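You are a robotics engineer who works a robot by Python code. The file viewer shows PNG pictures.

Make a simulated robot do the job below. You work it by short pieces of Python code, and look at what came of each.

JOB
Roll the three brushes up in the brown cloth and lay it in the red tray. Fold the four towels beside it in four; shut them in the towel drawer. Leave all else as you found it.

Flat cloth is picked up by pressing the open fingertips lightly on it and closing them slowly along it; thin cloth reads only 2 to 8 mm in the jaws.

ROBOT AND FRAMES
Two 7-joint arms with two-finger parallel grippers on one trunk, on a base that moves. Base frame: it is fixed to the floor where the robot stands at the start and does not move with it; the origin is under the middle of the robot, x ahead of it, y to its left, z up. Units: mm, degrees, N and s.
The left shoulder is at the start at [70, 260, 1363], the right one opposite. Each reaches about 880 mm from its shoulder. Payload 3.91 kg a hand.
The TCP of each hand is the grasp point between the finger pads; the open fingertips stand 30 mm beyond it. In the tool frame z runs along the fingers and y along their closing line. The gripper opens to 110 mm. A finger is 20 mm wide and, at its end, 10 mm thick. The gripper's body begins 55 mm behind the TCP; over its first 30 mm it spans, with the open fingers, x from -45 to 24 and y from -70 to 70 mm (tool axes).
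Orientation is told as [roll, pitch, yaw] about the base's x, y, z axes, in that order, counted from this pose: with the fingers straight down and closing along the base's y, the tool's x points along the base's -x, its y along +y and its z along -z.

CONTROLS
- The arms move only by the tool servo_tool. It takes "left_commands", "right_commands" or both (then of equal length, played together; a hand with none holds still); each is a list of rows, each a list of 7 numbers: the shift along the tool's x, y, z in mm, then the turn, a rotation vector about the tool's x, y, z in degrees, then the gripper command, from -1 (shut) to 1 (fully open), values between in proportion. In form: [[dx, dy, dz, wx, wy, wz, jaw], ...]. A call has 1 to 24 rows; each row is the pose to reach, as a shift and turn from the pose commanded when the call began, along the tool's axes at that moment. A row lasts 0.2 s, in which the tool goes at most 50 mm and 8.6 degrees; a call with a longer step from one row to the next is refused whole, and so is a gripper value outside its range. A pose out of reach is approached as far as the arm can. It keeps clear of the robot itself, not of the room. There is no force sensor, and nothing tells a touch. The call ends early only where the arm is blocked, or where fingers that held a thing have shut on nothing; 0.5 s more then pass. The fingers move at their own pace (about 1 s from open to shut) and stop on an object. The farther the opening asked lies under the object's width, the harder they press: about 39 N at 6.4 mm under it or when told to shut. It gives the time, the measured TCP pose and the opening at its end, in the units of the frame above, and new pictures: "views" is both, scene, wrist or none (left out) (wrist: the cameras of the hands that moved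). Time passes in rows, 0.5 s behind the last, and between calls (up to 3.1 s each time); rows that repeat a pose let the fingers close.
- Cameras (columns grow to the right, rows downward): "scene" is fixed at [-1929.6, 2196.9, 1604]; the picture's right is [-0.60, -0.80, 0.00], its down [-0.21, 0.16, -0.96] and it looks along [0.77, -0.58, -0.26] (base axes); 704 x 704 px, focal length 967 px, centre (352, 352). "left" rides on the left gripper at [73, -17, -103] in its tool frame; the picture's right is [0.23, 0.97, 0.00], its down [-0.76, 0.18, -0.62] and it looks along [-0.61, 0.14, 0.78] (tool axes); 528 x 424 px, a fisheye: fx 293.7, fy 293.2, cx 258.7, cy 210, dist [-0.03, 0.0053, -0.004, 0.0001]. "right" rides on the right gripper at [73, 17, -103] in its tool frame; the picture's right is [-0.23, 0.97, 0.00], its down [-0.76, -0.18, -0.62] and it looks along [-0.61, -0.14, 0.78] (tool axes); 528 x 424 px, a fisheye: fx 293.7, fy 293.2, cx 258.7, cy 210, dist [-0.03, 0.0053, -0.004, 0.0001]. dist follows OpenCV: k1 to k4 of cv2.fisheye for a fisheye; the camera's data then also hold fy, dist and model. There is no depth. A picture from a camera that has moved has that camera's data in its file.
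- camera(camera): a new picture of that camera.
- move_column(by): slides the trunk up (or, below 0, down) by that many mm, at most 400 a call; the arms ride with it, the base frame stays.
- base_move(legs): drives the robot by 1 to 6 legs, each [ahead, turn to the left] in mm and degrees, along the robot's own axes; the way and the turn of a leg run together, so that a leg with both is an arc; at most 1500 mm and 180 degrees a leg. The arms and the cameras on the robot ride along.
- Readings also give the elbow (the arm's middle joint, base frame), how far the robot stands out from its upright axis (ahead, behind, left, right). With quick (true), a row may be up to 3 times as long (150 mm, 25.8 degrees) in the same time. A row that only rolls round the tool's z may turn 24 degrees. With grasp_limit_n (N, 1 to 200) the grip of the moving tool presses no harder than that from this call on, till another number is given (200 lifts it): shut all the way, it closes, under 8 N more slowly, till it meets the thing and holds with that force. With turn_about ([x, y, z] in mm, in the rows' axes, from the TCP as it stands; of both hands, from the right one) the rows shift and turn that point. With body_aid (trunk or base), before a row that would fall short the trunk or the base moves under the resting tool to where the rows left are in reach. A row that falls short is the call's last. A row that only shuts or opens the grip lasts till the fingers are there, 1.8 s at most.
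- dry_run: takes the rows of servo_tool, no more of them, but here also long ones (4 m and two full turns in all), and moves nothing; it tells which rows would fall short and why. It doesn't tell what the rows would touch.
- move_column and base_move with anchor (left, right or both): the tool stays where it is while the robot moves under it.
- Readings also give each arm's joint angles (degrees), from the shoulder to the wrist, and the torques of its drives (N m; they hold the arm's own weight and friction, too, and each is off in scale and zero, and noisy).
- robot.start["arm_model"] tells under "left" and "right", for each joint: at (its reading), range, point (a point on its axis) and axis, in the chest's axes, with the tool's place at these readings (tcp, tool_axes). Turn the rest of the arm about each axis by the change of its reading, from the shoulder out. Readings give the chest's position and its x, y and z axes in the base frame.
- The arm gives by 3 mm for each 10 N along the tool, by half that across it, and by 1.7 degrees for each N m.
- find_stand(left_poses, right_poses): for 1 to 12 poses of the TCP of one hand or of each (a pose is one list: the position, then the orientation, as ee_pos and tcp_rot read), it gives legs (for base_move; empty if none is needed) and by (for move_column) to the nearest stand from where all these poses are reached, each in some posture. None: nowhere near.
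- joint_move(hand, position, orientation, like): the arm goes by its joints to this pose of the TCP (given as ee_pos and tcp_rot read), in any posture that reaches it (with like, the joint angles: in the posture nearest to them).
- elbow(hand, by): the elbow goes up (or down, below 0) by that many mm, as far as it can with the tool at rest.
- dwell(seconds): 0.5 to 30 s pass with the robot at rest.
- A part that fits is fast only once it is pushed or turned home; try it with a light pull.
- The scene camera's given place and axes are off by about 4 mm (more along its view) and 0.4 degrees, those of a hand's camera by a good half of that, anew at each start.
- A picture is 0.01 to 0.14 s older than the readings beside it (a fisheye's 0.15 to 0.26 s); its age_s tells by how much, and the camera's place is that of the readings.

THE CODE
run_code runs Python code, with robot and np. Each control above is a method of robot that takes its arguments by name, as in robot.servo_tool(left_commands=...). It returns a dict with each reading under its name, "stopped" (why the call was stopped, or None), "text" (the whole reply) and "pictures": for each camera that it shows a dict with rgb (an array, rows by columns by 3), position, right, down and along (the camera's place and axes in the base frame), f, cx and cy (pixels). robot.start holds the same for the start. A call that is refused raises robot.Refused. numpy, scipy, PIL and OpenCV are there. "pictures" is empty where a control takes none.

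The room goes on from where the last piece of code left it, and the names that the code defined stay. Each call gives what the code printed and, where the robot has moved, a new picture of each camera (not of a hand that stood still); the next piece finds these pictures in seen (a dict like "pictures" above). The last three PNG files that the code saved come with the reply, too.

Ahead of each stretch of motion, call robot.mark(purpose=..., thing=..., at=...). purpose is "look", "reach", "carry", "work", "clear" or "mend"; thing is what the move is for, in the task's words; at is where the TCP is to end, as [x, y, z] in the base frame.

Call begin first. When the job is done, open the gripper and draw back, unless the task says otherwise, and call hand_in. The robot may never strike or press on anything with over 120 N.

Request:
begin()

```text
The code runs in /workdir/runs/start0.
time_s: 0.0
left_ee_pos: [482.4, 84.3, 914.9]
left_tcp_rot: [-0.1, 0.0, 0.0]
left_grip_width: 109.9
left_joint angles: [18.0, -5.7, -25.5, 94.0, 7.3, -112.8, 19.2]
left_joint torques: [14.16, -3.19, -0.84, 6.82, -0.09, 0.13, -0.06]
left_elbow: [213.0, 210.0, 1014.0]
right_ee_pos: [374.0, -263.0, 828.0]
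right_tcp_rot: [0.0, 0.0, 0.0]
right_grip_width: 109.9
right_joint angles: [50.7, 40.1, -90.3, 103.4, -69.5, -34.5, 146.9]
right_joint torques: [15.38, 3.01, 6.33, 2.54, 0.04, 0.03, -0.01]
right_elbow: [309.0, -480.0, 1167.0]
trunk travel left (down, up): [-873.0, 67.0]
robot x, y, heading: [0.6, -1.4, -0.1]
stands out: [530.0, 280.0, 320.0, 550.0]
chest position: [0.2, -0.2, 1362.5]
chest axes: [[1.0, 0.0, -0.0001], [0.0, 1.0, 0.0001], [0.0001, -0.0001, 1.0]]
at 0 s; pictures: scene, right, left
```

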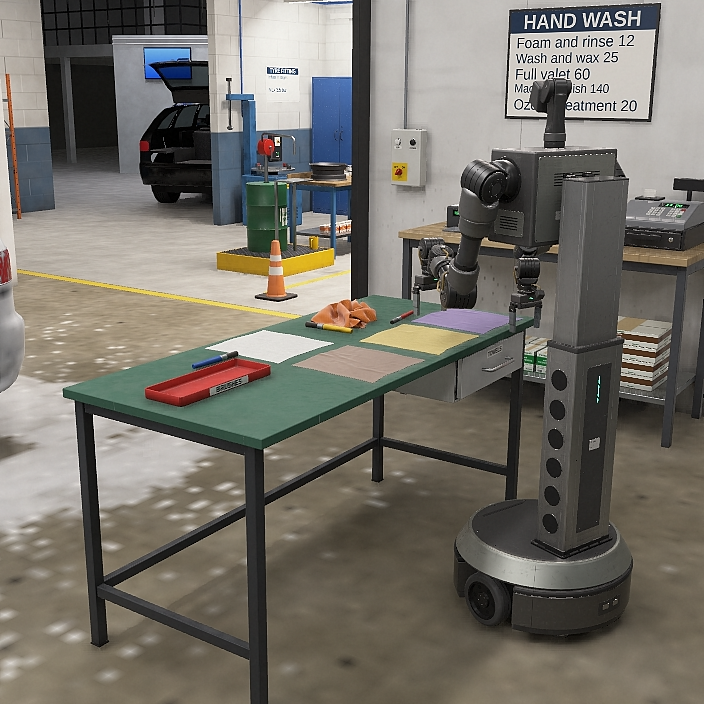

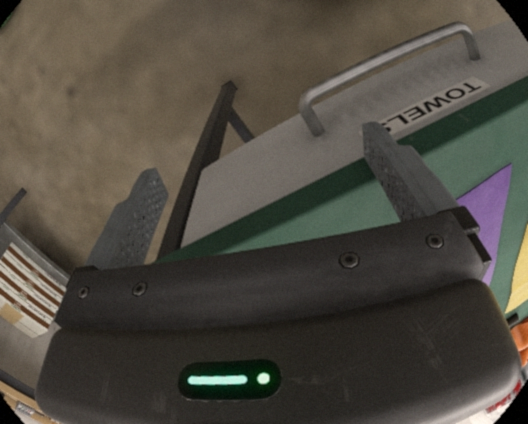

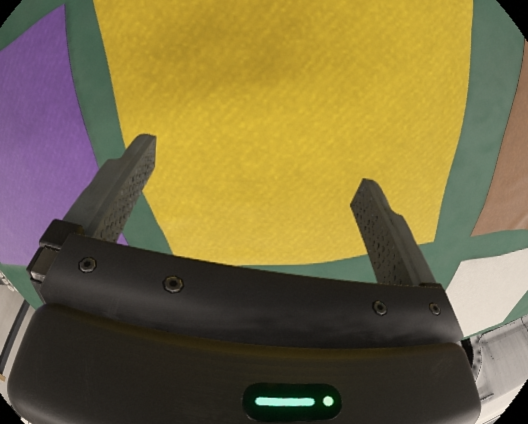

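```python
from PIL import Image
import cv2, json
print(robot.start.keys())
for k,v in robot.start.items():
    if k not in('pictures','text'): print(k, v)
for c,p in robot.start['pictures'].items():
    print(c,{k:v for k,v in p.items() if k!='rgb'})
S=robot.start['pictures']
im=Image.fromarray(S['scene']['rgb'])
im.save('scene0.png')
im.crop((130,270,360,430)).resize((1380,960),Image.LANCZOS).save('a.png')
im.crop((290,270,560,430)).resize((1620,960),Image.LANCZOS).save('b.png')
```

```text
dict_keys(['stopped', 'text', 'time_s', 'left_ee_pos', 'left_tcp_rot', 'left_grip_width', 'left_joint angles', 'left_joint torques', 'left_elbow', 'right_ee_pos', 'right_tcp_rot', 'right_grip_width', 'right_joint angles', 'right_joint torques', 'right_elbow', 'trunk travel left (down, up)', 'robot x, y, heading', 'stands out', 'chest position', 'chest axes', 'pictures', 'arm_model'])
stopped None
time_s 0.0
left_ee_pos [482.4, 84.3, 914.9]
left_tcp_rot [-0.1, 0.0, 0.0]
left_grip_width 109.9
left_joint angles [18.0, -5.7, -25.5, 94.0, 7.3, -112.8, 19.2]
left_joint torques [14.16, -3.19, -0.84, 6.82, -0.09, 0.13, -0.06]
left_elbow [213.0, 210.0, 1014.0]
right_ee_pos [374.0, -263.0, 828.0]
right_tcp_rot [0.0, 0.0, 0.0]
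right_grip_width 109.9
right_joint angles [50.7, 40.1, -90.3, 103.4, -69.5, -34.5, 146.9]
right_joint torques [15.38, 3.01, 6.33, 2.54, 0.04, 0.03, -0.01]
right_elbow [309.0, -480.0, 1167.0]
trunk travel left (down, up) [-873.0, 67.0]
robot x, y, heading [0.6, -1.4, -0.1]
stands out [530.0, 280.0, 320.0, 550.0]
chest position [0.2, -0.2, 1362.5]
chest axes [[1.0, 0.0, -0.0001], [0.0, 1.0, 0.0001], [0.0001, -0.0001, 1.0]]
arm_model {'left': {'at': [18.0, -5.66, -25.47, 93.99, 7.28, -112.75, 19.22], 'range': [[-66.0, 170.0], [-23.0, 147.0], [-147.0, 147.0], [2.0, 144.0], [-84.0, 84.0], [-115.0, 115.0], [-172.0, 172.0]], 'point': [[69.8, 188.0, 0.1], [69.8, 260.3, 0.0], [104.7, 249.1, -107.4], [212.4, 209.7, -348.2], [414.5, 108.3, -287.5], [482.0, 84.8, -257.5], [482.1, 84.7, -312.5]], 'axis': [[0.0, -1.0, 0.0001], [0.951, 0.0, 0.3091], [-0.3076, 0.0987, 0.9464], [-0.4365, -0.8984, -0.0482], [-0.3657, 0.1282, 0.9219], [-0.3288, -0.9444, 0.0009], [-0.0005, 0.0012, 1.0]], 'slides': [False, False, False, False, False, False, False], 'tcp': [482.1, 84.6, -447.5], 'tool_axes': [[-1.0, -0.0005, -0.0005], [-0.0005, 1.0, -0.0012], [0.0005, -0.0012, -1.0]]}, 'right': {'at': [50.72, 40.11, -90.31, 103.42, -69.49, -34.52, 146.94], 'range': [[-66.0, 170.0], [-23.0, 147.0], [-147.0, 147.0], [2.0, 144.0], [-84.0, 84.0], [-115.0, 115.0], [-172.0, 172.0]], 'point': [[69.8, -187.6, 0.1], [69.8, -260.0, 0.1], [137.0, -333.1, -54.8], [309.2, -480.1, -195.8], [410.5, -286.7, -280.4], [373.7, -262.7, -344.3], [373.7, -262.7, -399.3]], 'axis': [[0.0, -1.0, 0.0001], [-0.633, -0.0001, -0.7741], [0.5921, -0.6443, -0.4841], [0.6357, 0.0043, 0.7719], [0.6908, -0.4493, -0.5665], [0.5453, 0.8382, 0.0001], [0.0003, 0.0, -1.0]], 'slides': [False, False, False, False, False, False, False], 'tcp': [373.8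, -262.7, -534.3], 'tool_axes': [[-1.0, -0.0003, -0.0003], [-0.0003, 1.0, 0.0], [0.0003, 0.0, -1.0]]}}
scene {'position': array([-1929.6,  2196.9,  1604. ]), 'right': array([-0.5973, -0.802 ,  0.    ]), 'down': array([-0.2105,  0.1568, -0.9649]), 'along': array([ 0.7739, -0.5764, -0.2625]), 'f': 967.1, 'cx': 352.0, 'cy': 352.0, 'age_s': 0.061}
right {'position': array([ 301.4, -245.4,  931.5]), 'right': array([2.278e-01, 9.737e-01, 4.000e-04]), 'down': array([ 0.7622, -0.1786,  0.6222]), 'along': array([ 0.6059, -0.1414, -0.7829]), 'f': 293.7, 'cx': 258.7, 'cy': 210.0, 'fy': 293.2, 'dist': array([-0.03  ,  0.0053, -0.004 ,  0.0001]), 'model': 'fisheye', 'age_s': 0.247}
left {'position': array([ 408.8,   69. , 1017. ]), 'right': array([-2.271e-01,  9.739e-01, -2.000e-04]), 'down': array([0.7622, 0.1779, 0.6225]), 'along': array([ 0.6062,  0.1412, -0.7827]), 'f': 293.7, 'cx': 258.7, 'cy': 210.0, 'fy': 293.2, 'dist': array([-0.03  ,  0.0053, -0.004 ,  0.0001]), 'model': 'fisheye', 'age_s': 0.199}
at 0 s; pictures: scene0.png, a.png, b.png
```

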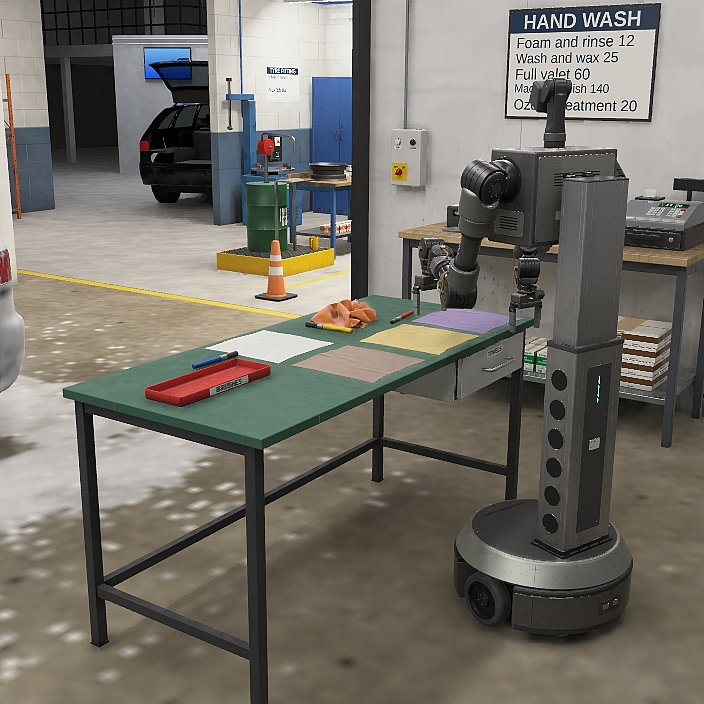

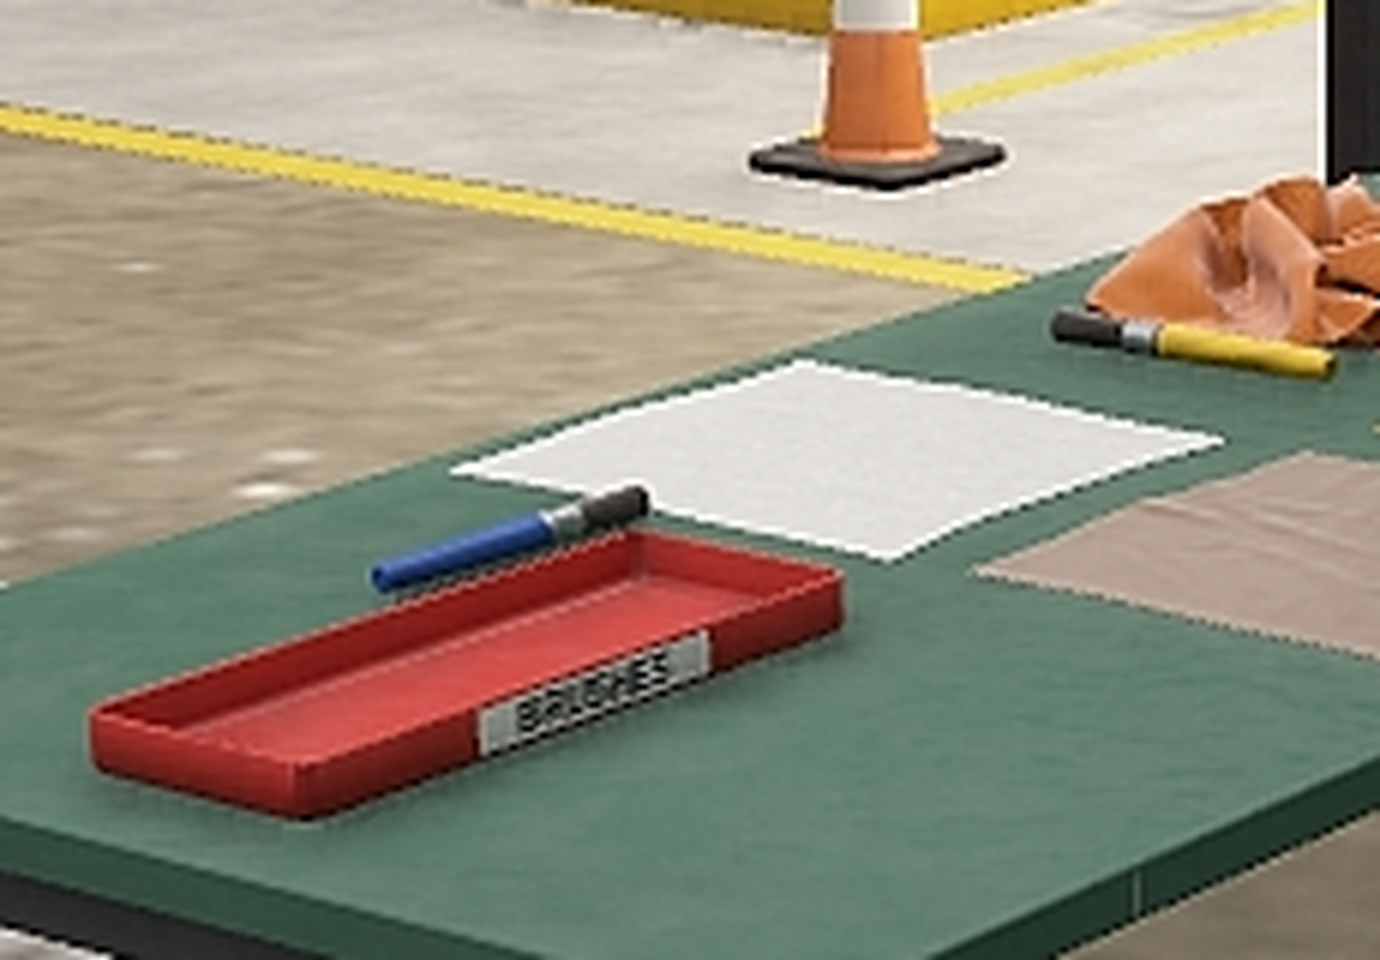

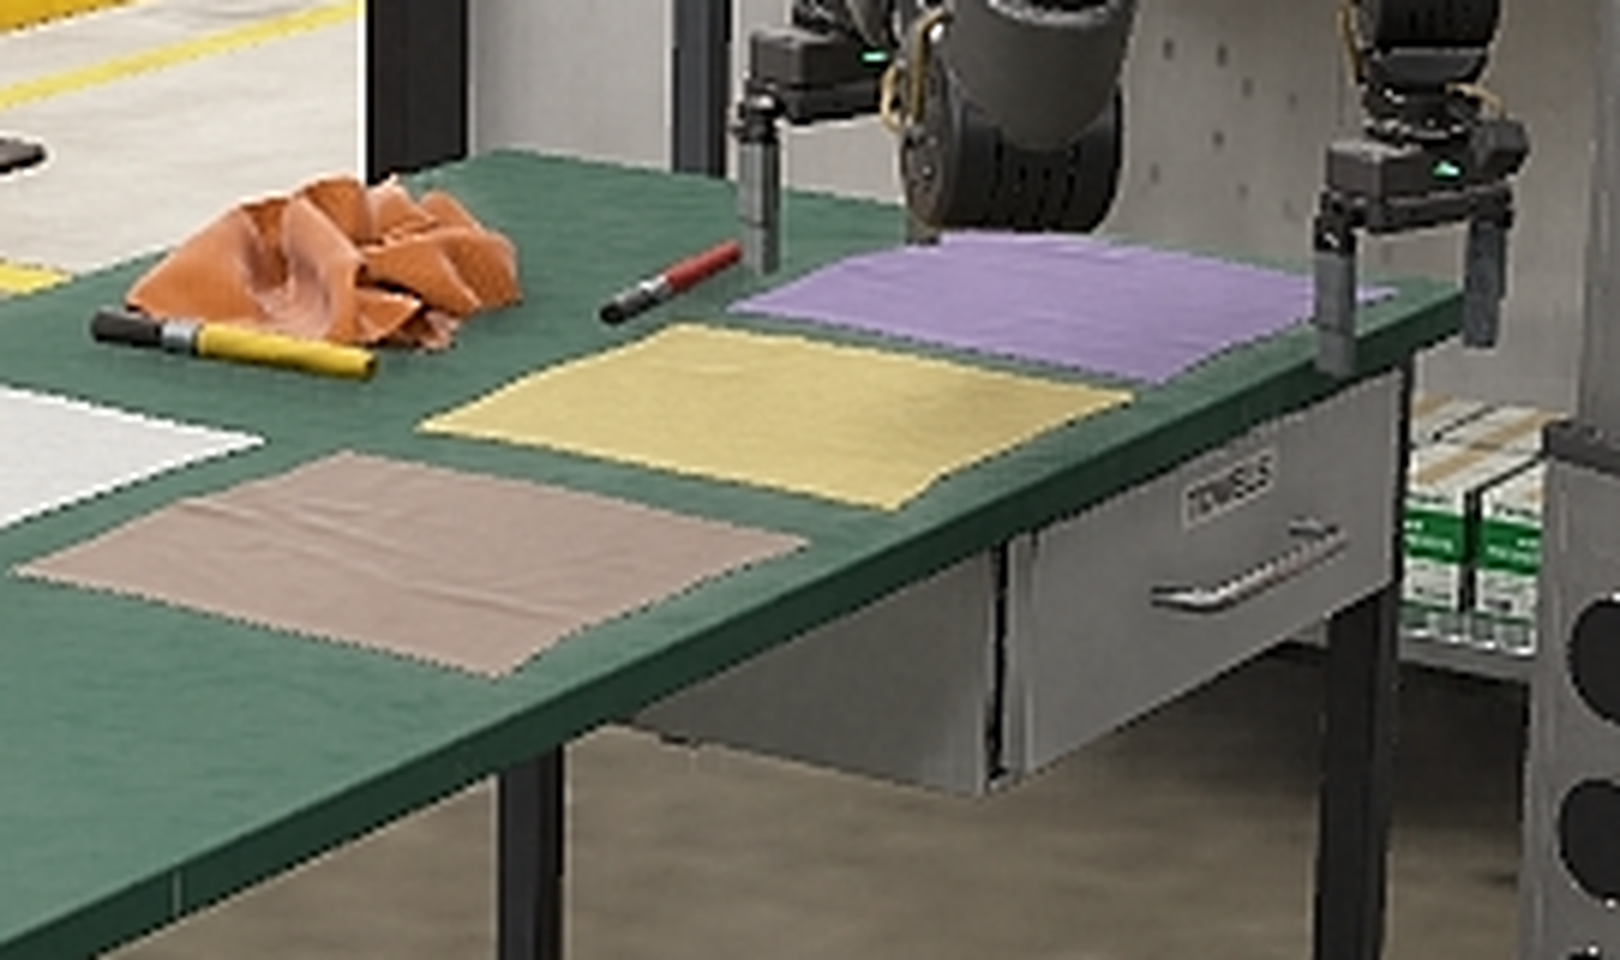

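```python
import numpy as np, cv2, pickle
from scipy.spatial.transform import Rotation as Rot
np.set_printoptions(precision=1,suppress=True,linewidth=160)
def camR(p):
    M=np.array([p['right'],p['down'],p['along']],float)
    u,s,vt=np.linalg.svd(M); return u@vt
def ray(p,uv):
    uv=np.atleast_2d(np.array(uv,float))
    x=(uv[:,0]-p['cx'])/p['f']; y=(uv[:,1]-p['cy'])/p.get('fy',p['f'])
    if p.get('model')=='fisheye':
        td=np.hypot(x,y); k=p['dist']; t=td.copy()
        for _ in range(12):
            t=t-(t*(1+k[0]*t**2+k[1]*t**4+k[2]*t**6+k[3]*t**8)-td)/(1+3*k[0]*t**2+5*k[1]*t**4+7*k[2]*t**6+9*k[3]*t**8)
        s=np.sin(t)/np.maximum(td,1e-9)
        d=np.stack([x*s,y*s,np.cos(t)],1)
    else:
        d=np.stack([x,y,np.ones_like(x)],1); d/=np.linalg.norm(d,axis=1,keepdims=True)
    return d@camR(p)
def onz(p,uv,z):
    d=ray(p,uv); o=np.array(p['position'],float)
    t=(z-o[2])/d[:,2]
    r=o+d*t[:,None]
    return r[0] if np.ndim(uv)==1 else r
def proj(p,P):
    P=np.array(P,float); sh=P.shape[:-1]
    c=(P.reshape(-1,3)-np.array(p['position']))@camR(p).T
    if p.get('model')=='fisheye':
        r=np.hypot(c[:,0],c[:,1]); t=np.arctan2(r,c[:,2]); k=p['dist']
        td=t*(1+k[0]*t**2+k[1]*t**4+k[2]*t**6+k[3]*t**8)
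        td=np.where(t>1.45,10,td)
        s=td/np.maximum(r,1e-9); x=c[:,0]*s; y=c[:,1]*s
    else:
        x=c[:,0]/c[:,2]; y=c[:,1]/c[:,2]
    return np.stack([x*p['f']+p['cx'],y*p.get('fy',p['f'])+p['cy']],1).reshape(*sh,2)
def tri(obs):
    A=np.zeros((3,3)); b=np.zeros(3)
    for p,uv in obs:
        d=ray(p,uv)[0]; M=np.eye(3)-np.outer(d,d); A+=M; b+=M@np.array(p['position'])
    X=np.linalg.solve(A,b)
    return X,[np.round(proj(p,X)-np.array(uv),1) for p,uv in obs]
def zoom(p,box,s=4,name='z.png',grid=20,pts=None):
    rgb=p['rgb'] if isinstance(p,dict) else p
    x0,y0,x1,y1=box
    im=np.array(Image.fromarray(rgb).crop(box).resize(((x1-x0)*s,(y1-y0)*s),Image.BICUBIC))
    if grid:
        for x in range((x0//grid+1)*grid,x1,grid):
            X=int((x-x0+.5)*s); cv2.line(im,(X,0),(X,8),(255,255,0),1); cv2.putText(im,str(x),(X-12,20),0,0.4,(255,255,0),1)
        for y in range((y0//grid+1)*grid,y1,grid):
            Y=int((y-y0+.5)*s); cv2.line(im,(0,Y),(8,Y),(255,255,0),1); cv2.putText(im,str(y),(10,Y+4),0,0.4,(255,255,0),1)
    if pts is not None:
        for u,v in np.reshape(pts,(-1,2)):
            cv2.circle(im,(int((u-x0+.5)*s),int((v-y0+.5)*s)),3,(255,0,255),1)
    if name: Image.fromarray(im).save(name)
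    return im
L0,R0,S0=S['left'],S['right'],S['scene']
# scene px from the enlarged crop b: u=290+X/6-.5
def sb(X,Y): return (290+X/6-.5,270+Y/6-.5)
def sa(X,Y): return (130+X/6-.5,270+Y/6-.5)
print(tri([(S0,sb(415,430)),(L0,(435,241))]))
print(tri([(S0,sb(345,452)),(L0,(472,236))]))
print(tri([(S0,sb(268,440)),(L0,(461,261))]))
print(tri([(S0,sb(1160,385)),(L0,(65,4))]))
print(tri([(S0,sb(1400,292)),(R0,(511,163))]))
zoom(L0,(0,0,528,424),3,'a.png',40);zoom(R0,(0,0,528,424),3,'b.png',40);
```

```text
(array([565.7, 317.2, 799.2]), [array([-1.5, -2.2]), array([-2. , -7.2])])
(array([548.2, 377.5, 799.1]), [array([-1.3, -2. ]), array([-1.7, -6. ])])
(array([593.4, 396.1, 799.1]), [array([-1.1, -2. ]), array([-1.3, -5.1])])
(array([ 406.2, -104. ,  784.6]), [array([-0.9,  0.5]), array([-2.8, -1.4])])
(array([ 324.8, -195.3,  864.3]), [array([-4.1, -5.8]), array([-51.5, -74.9])])
at 0 s; pictures: a.png, b.png
```

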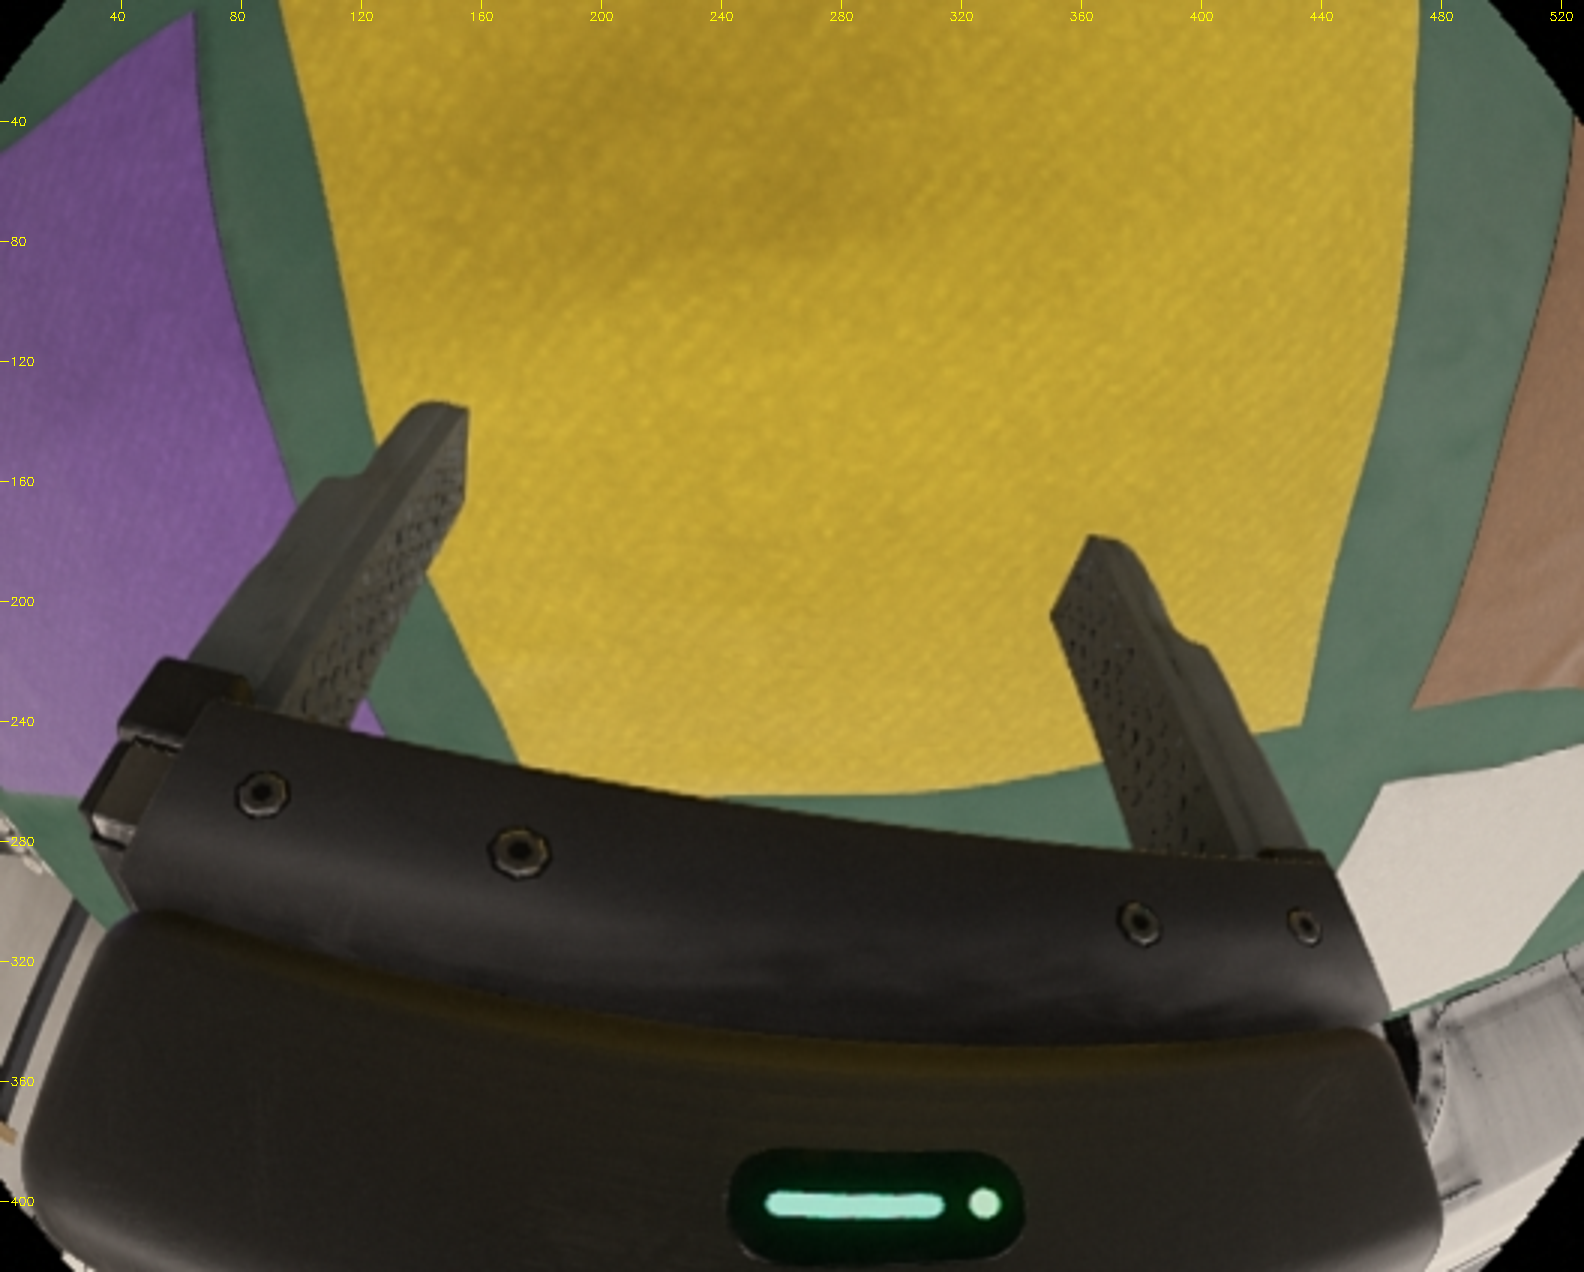

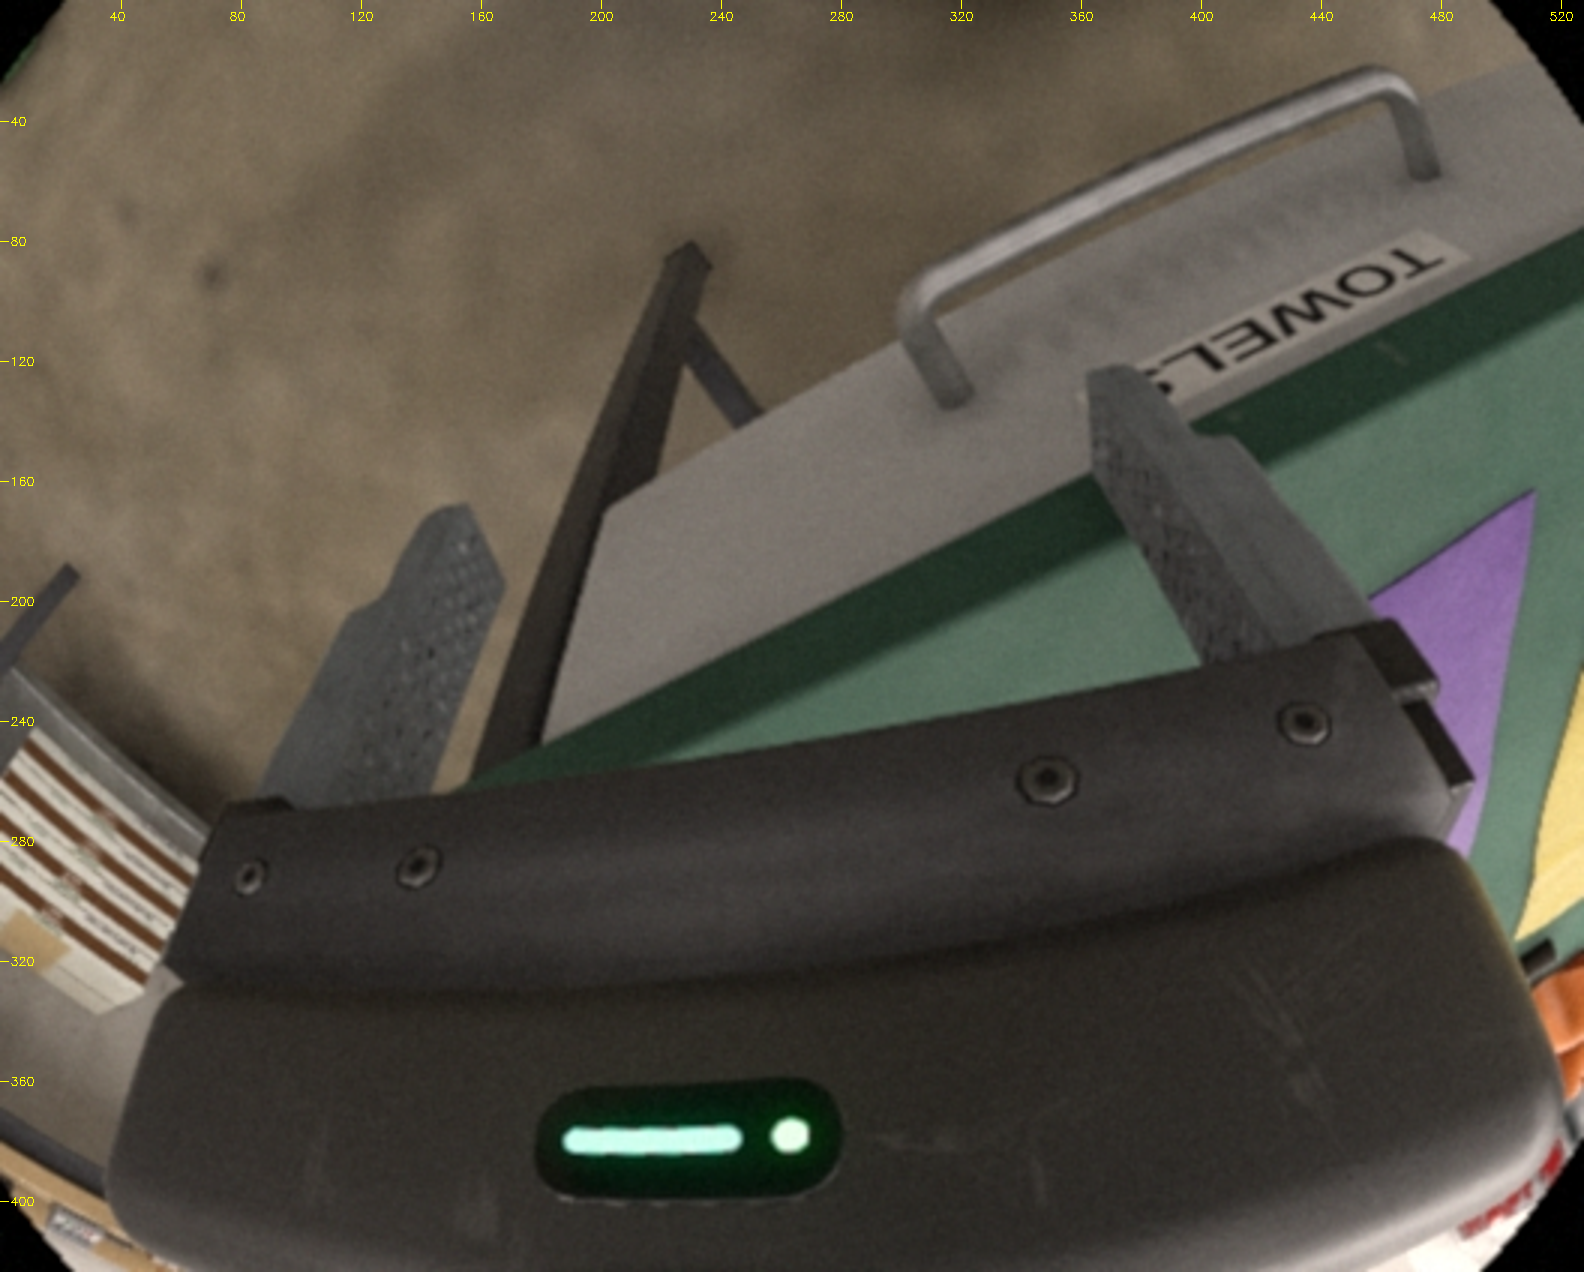

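```python
print(tri([(R0,(511,163)),(L0,(64.5,3.5))]))
print(tri([(R0,(511,163)),(L0,(64.5,3.5)),(S0,sb(1160,385))]))
def ortho(p,z,xr=(250,1150),yr=(-600,1300),s=0.8,name=None,grid=100,interp=cv2.INTER_CUBIC,pts=None):
    # picture: up = +x, left = +y
    W=int((yr[1]-yr[0])*s); H=int((xr[1]-xr[0])*s)
    Y,X=np.meshgrid(yr[1]-(np.arange(W)+.5)/s, xr[1]-(np.arange(H)+.5)/s)
    uv=proj(p,np.stack([X,Y,np.full_like(X,z)],-1)).astype(np.float32)
    im=cv2.remap(p['rgb'],uv[...,0],uv[...,1],interp)
    if grid:
        ov=im.copy()
        for x in range(int(np.ceil(xr[0]/grid))*grid,int(xr[1]),grid):
            r=int((xr[1]-x)*s); cv2.line(ov,(0,r),(W,r),(255,255,255),1)
        for y in range(int(np.ceil(yr[0]/grid))*grid,int(yr[1]),grid):
            c=int((yr[1]-y)*s); cv2.line(ov,(c,0),(c,H),(255,255,255),1)
        im=cv2.addWeighted(im,.75,ov,.25,0)
        for x in range(int(np.ceil(xr[0]/grid))*grid,int(xr[1]),grid):
            r=int((xr[1]-x)*s); cv2.putText(im,str(x),(2,r-2),0,0.45,(0,255,255),1)
        for y in range(int(np.ceil(yr[0]/grid))*grid,int(yr[1]),grid):
            c=int((yr[1]-y)*s); cv2.putText(im,str(y),(c+2,12),0,0.45,(0,255,255),1)
    if pts is not None:
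        for q in pts: cv2.circle(im,(int((yr[1]-q[1])*s),int((xr[1]-q[0])*s)),4,(255,0,255),1)
    if name: Image.fromarray(im).save(name)
    return im
ortho(S0,785,xr=(100,1250),yr=(-600,1400),s=.8,name='a.png');ortho(L0,785,xr=(100,1250),yr=(-600,1400),s=.8,name='b.png');ortho(R0,785,xr=(100,1250),yr=(-600,1400),s=.8,name='c.png');
```

```text
(array([405.5, -89.3, 799.1]), [array([-0.8,  2.9]), array([ 1.4, -2.3])])
(array([402.1, -94. , 794.4]), [array([-7.6, -4. ]), array([ 0.6, -5.8]), array([-2. , -1.6])])
at 0 s; pictures: a.png, b.png, c.png
```

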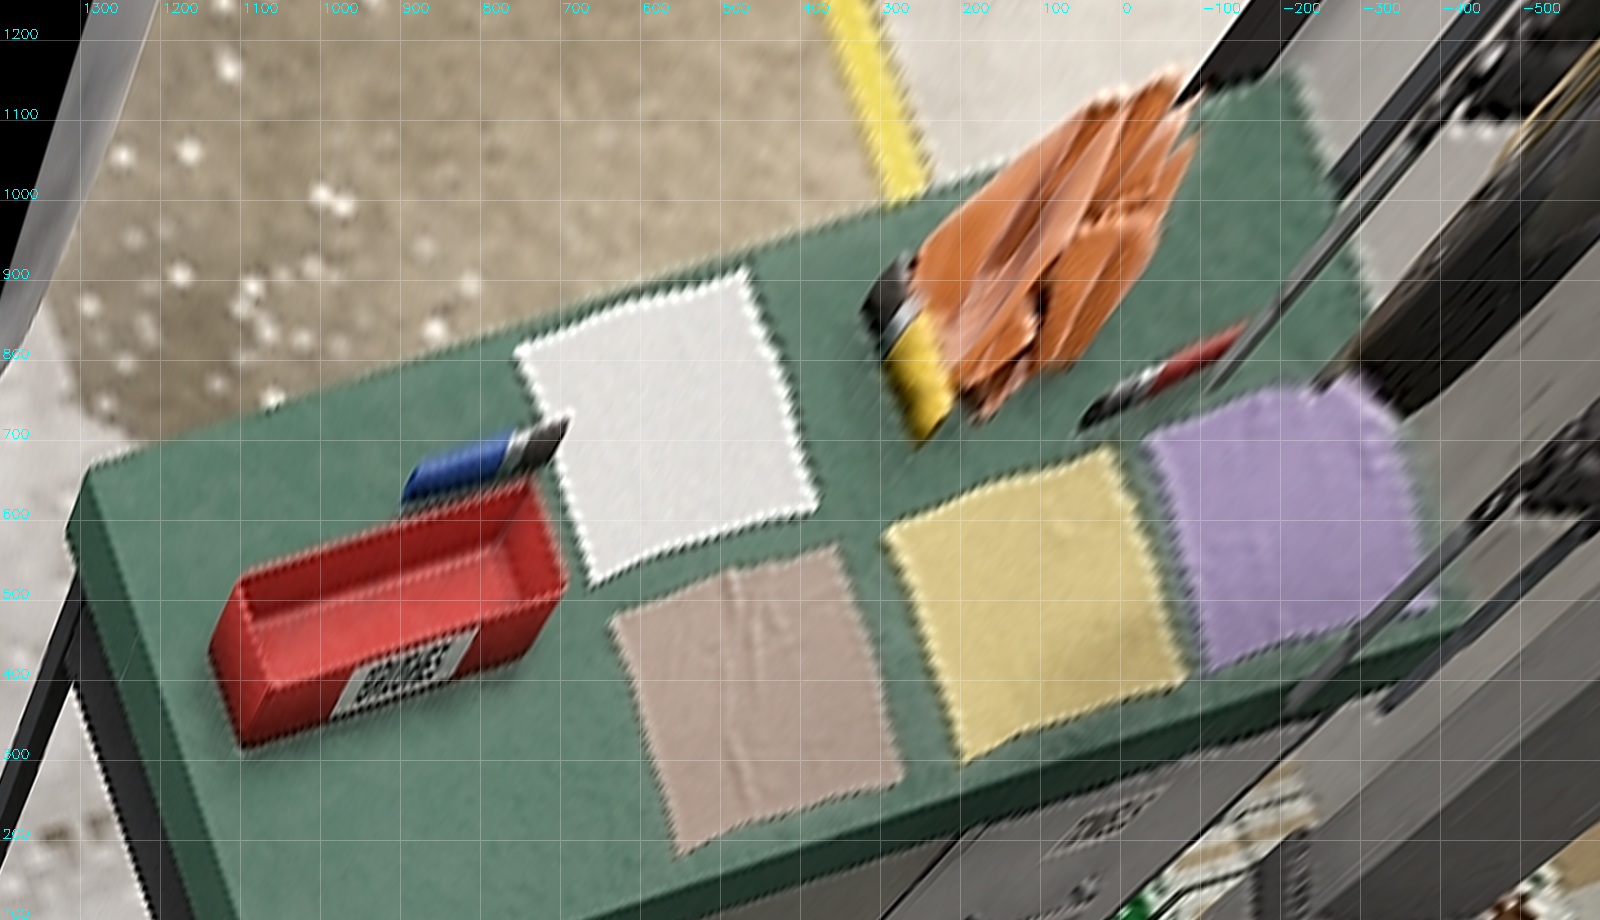

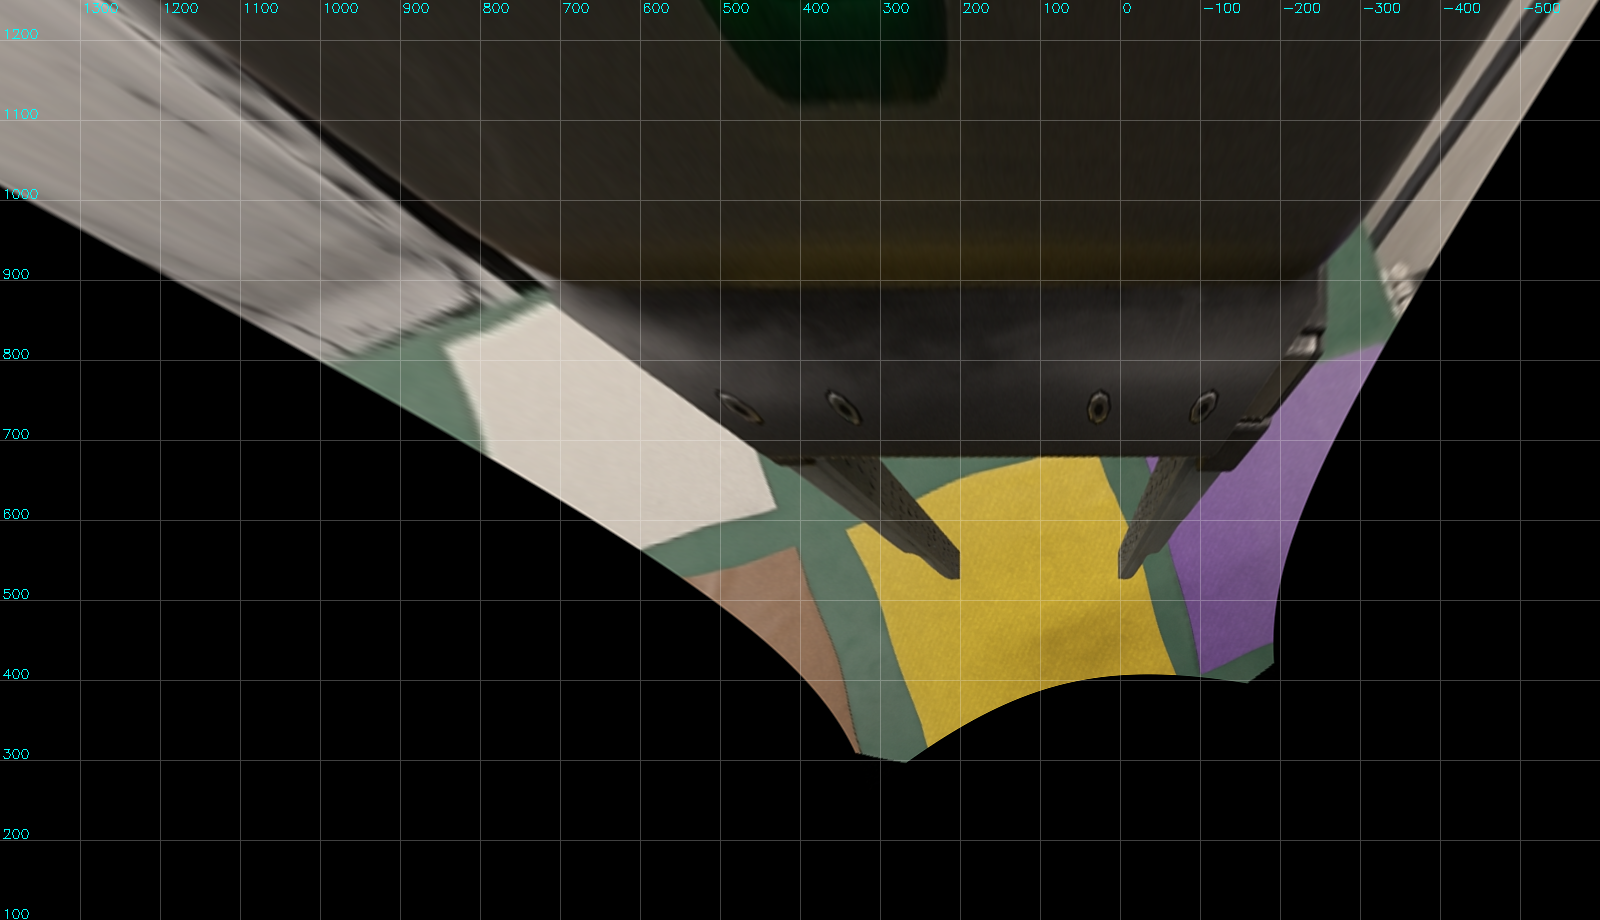

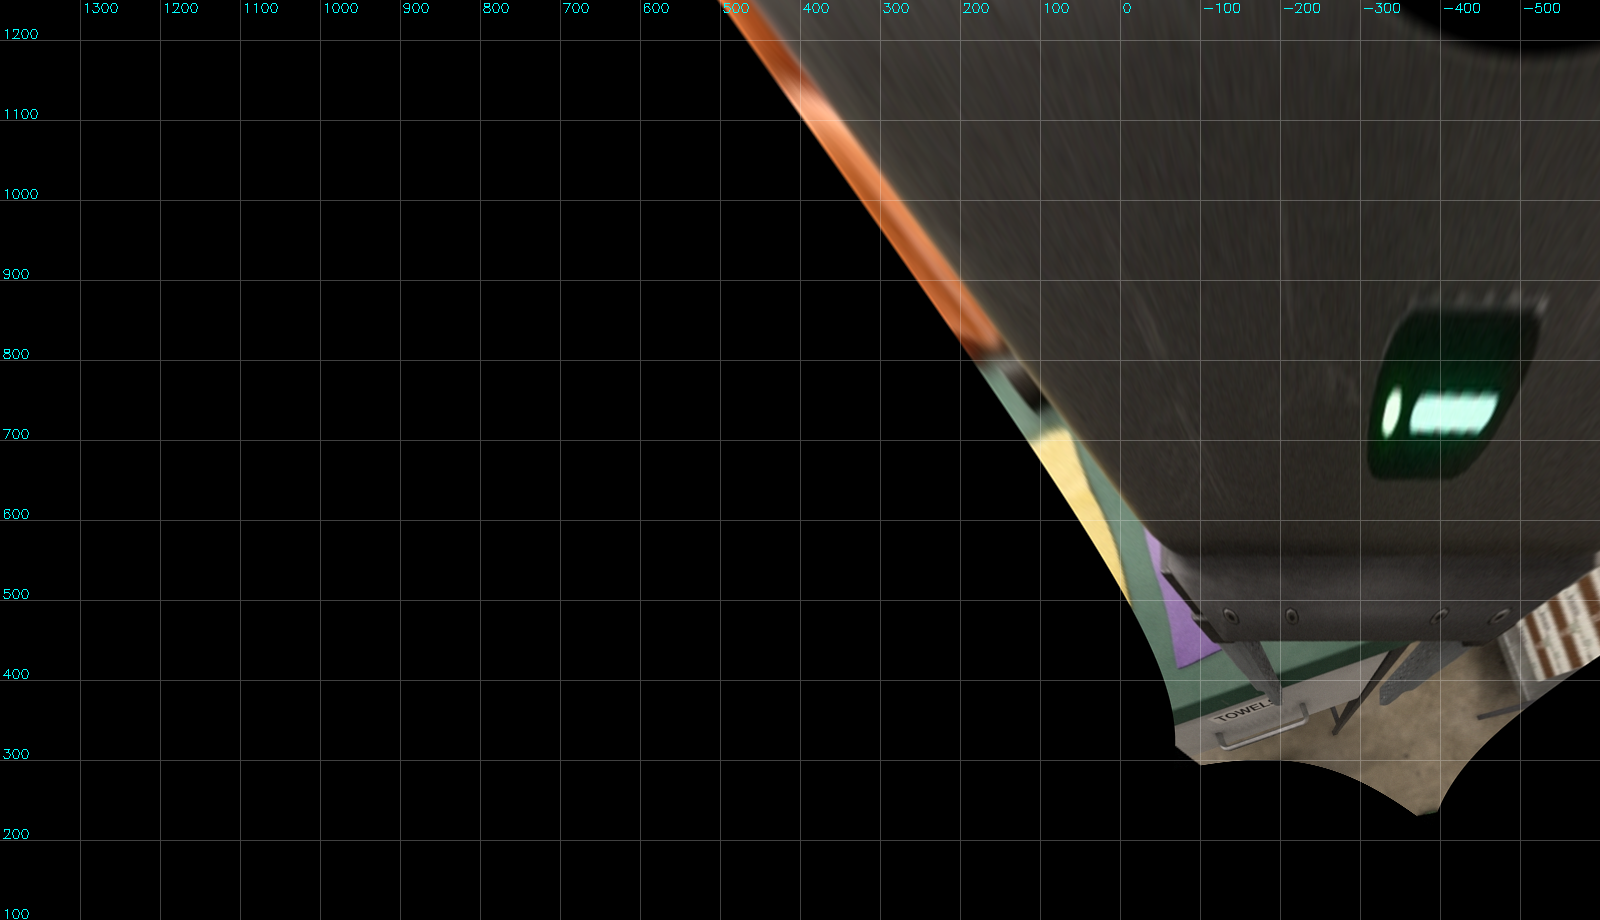

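```python
R00=np.diag([-1.,1,-1])
def rpy2R(r): return Rot.from_euler('xyz',r,degrees=True).as_matrix()@R00
def R2rpy(R): return Rot.from_matrix(R@R00.T).as_euler('xyz',degrees=True)
st=robot.start
ims=[]
for h,p in (('left',L0),('right',R0)):
    P=np.array(st[h+'_ee_pos']);R=rpy2R(st[h+'_tcp_rot'])
    print(h,'cam in tool',R.T@(p['position']-P), np.round(camR(p)@R,4).tolist())
    pts=np.array([[x,y,30] for x in(-10,10) for y in(-65,-55,55,65)])@R.T+P
    uv=proj(p,pts);print(uv)
    ims.append(zoom(p,(90,100,430,260),4,None,20,uv))
Image.fromarray(np.vstack(ims)).save('a.png')
AM=st['arm_model']
def fk(h,q,allpts=False):
    m=AM[h]; R=np.eye(3); t=np.zeros(3); pts=[]; axs=[]
    for i in range(7):
        a=np.array(m['axis'][i]);a=a/np.linalg.norm(a); p=np.array(m['point'][i])
        pts.append(R@p+t); axs.append(R@a)
        Ri=Rot.from_rotvec(a*np.radians(q[i]-m['at'][i])).as_matrix()
        t=t+R@(p-Ri@p); R=R@Ri
    P=R@np.array(m['tcp'])+t; Rt=R@np.array(m['tool_axes']).T
    return (P,Rt,np.array(pts),np.array(axs)) if allpts else (P,Rt)
for h in('left','right'):
    P,Rt,pts,axs=fk(h,np.zeros(7),True); print(h,P,'\n',np.round(Rt,2).tolist(),'\n',pts,'\n',np.round(axs,2).tolist())
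zoom(S0,(400,60,660,650),3,'b.png',20);
```

```text
left cam in tool [  73.6  -15.5 -102.1] [[0.2271, 0.9739, -0.0015], [-0.7622, 0.1768, -0.6228], [-0.6062, 0.1426, 0.7824]]
[[134.4 159.8]
 [151.3 162.5]
 [344.4 199.5]
 [359.2 202.7]
 [134.9 126.4]
 [152.9 129. ]
 [358.  170.9]
 [373.3 174.9]]
right cam in tool [  72.6   17.6 -103.5] [[-0.2278, 0.9737, -0.0004], [-0.7622, -0.1786, -0.6222], [-0.6059, -0.1414, 0.7829]]
[[154.8 201. ]
 [169.4 197.7]
 [361.2 160.3]
 [378.2 157.5]
 [140.7 173.4]
 [155.7 169.3]
 [359.2 126.7]
 [377.2 124.1]]
left [  69.9  260.3 -878. ] 
 [[-1.0, -0.0, 0.0], [-0.0, 1.0, -0.0], [-0.0, -0.0, -1.0]] 
 [[  69.8  188.     0.1]
 [  69.8  260.3    0. ]
 [  69.8  260.3 -113.5]
 [ 100.8  260.3 -378.4]
 [  69.9  260.3 -610.4]
 [  69.8  260.3 -688. ]
 [  69.9  260.3 -743. ]] 
 [[0.0, -1.0, 0.0], [1.0, -0.0, 0.0], [-0.0, 0.0, 1.0], [-0.0, -1.0, 0.0], [1.0, -0.0, 0.0], [-0.0, -1.0, 0.0], [-0.0, 0.0, 1.0]]
right [  69.9 -260.1 -877.9] 
 [[-1.0, -0.0, -0.0], [-0.0, 1.0, -0.0], [0.0, -0.0, -1.0]] 
 [[  69.8 -187.6    0.1]
 [  69.8 -260.     0.1]
 [  69.8 -260.  -113.4]
 [ 100.8 -260.  -378.3]
 [  69.8 -260.  -610.4]
 [  69.8 -260.  -687.9]
 [  69.8 -260.  -742.9]] 
 [[0.0, -1.0, 0.0], [-1.0, -0.0, -0.0], [0.0, -0.0, -1.0], [0.0, -1.0, 0.0], [-1.0, 0.0, 0.0], [-0.0, -1.0, 0.0], [-0.0, -0.0, -1.0]]
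at 0 s; pictures: a.png, b.png
```

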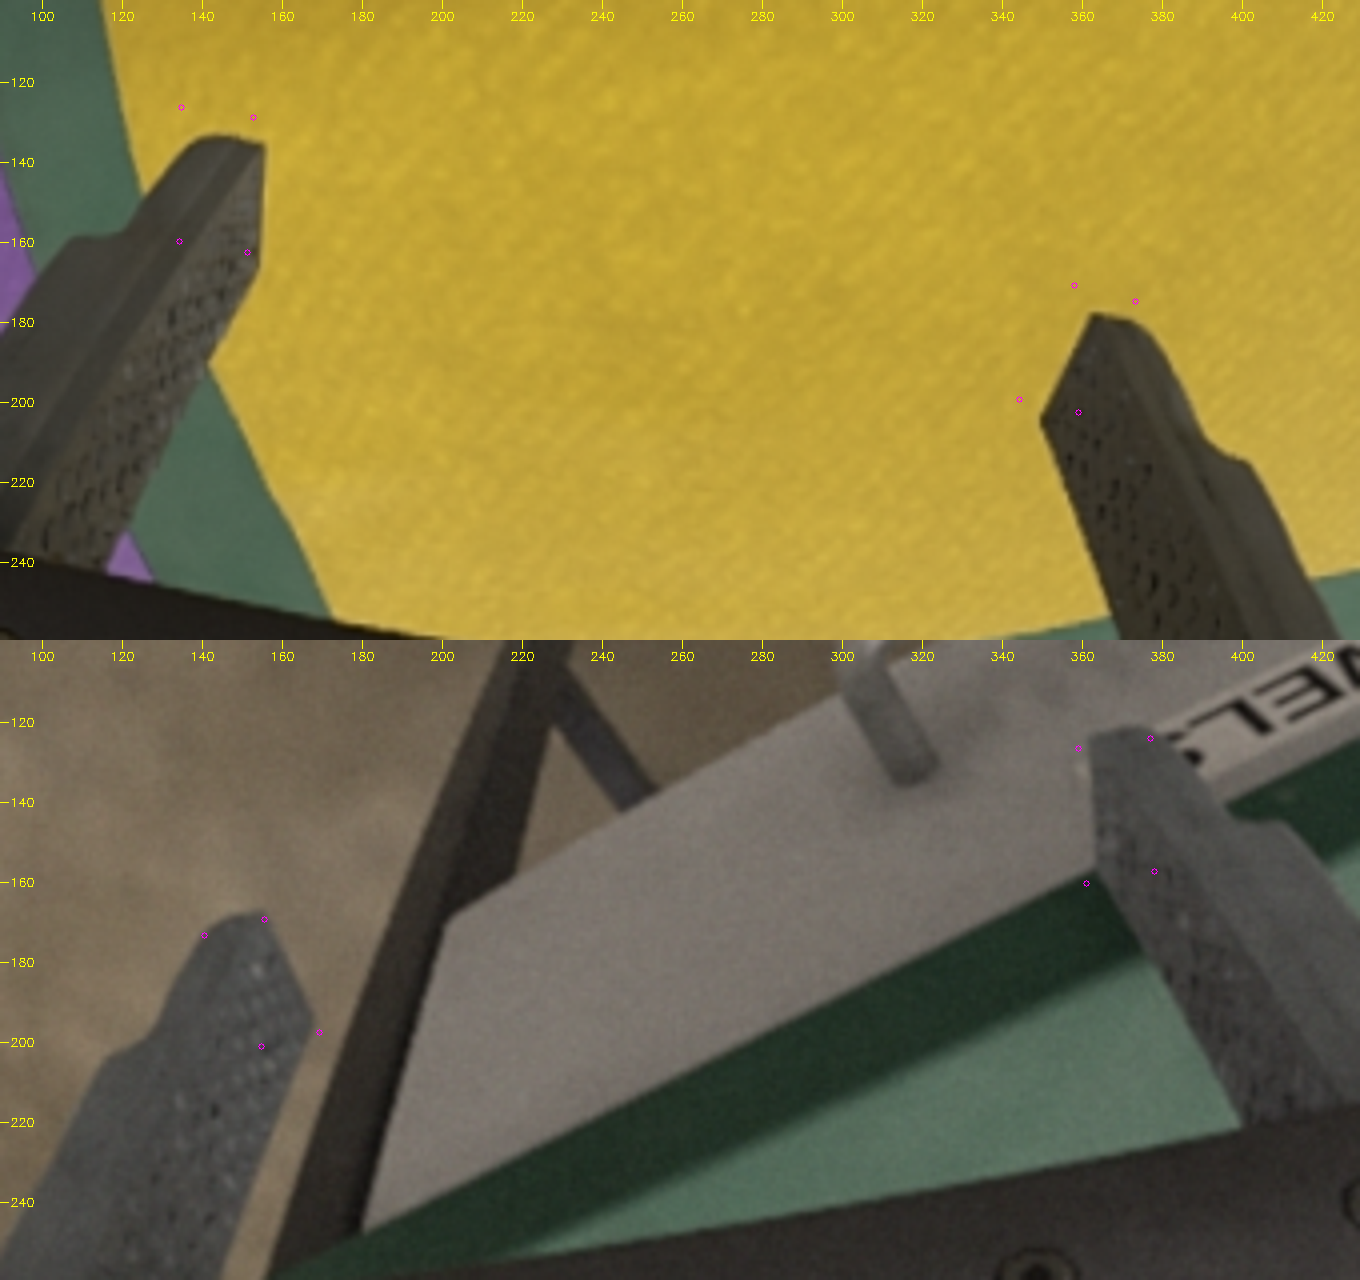

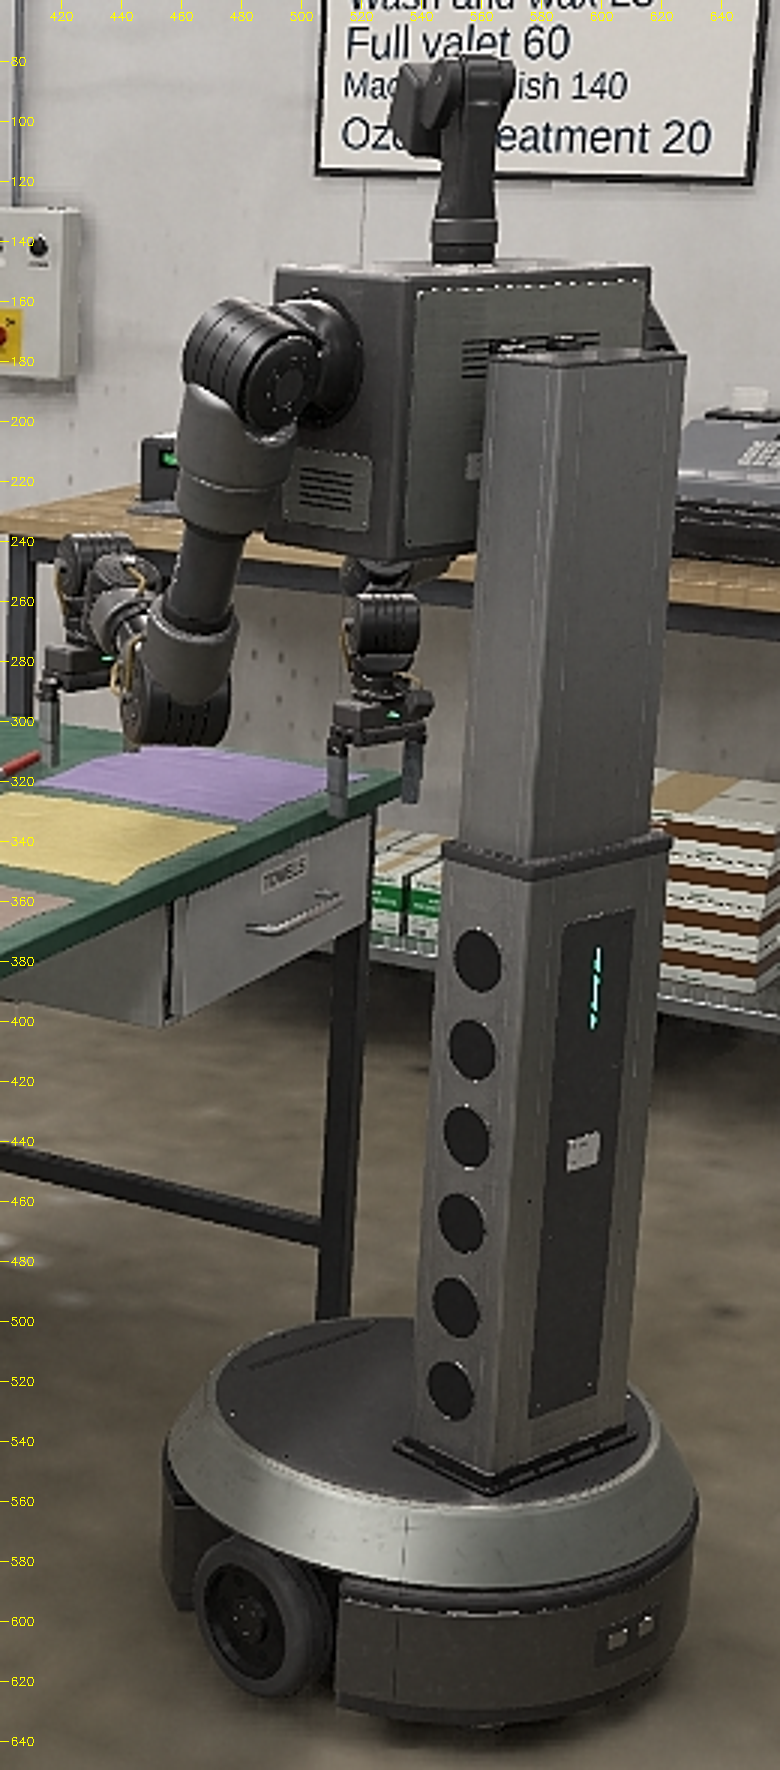

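```python
a=zoom(S0,(400,280,560,345),9,None,10)
b=zoom(S0,(275,315,435,390),9,None,10)
Image.fromarray(np.vstack([a,b])).save('a.png')
a=zoom(S0,(50,325,290,460),6,None,10)
Image.fromarray(a).save('b.png')
a=zoom(S0,(440,330,540,410),8,None,10); b=zoom(S0,(70,600,170,680),8,None,10); c=zoom(S0,(340,430,440,510),8,None,10); d=zoom(S0,(295,285,395,365),8,None,10)
Image.fromarray(np.vstack([np.hstack([a,b]),np.hstack([c,d])])).save('c.png')
```

```text
at 0 s; pictures: a.png, b.png, c.png
```

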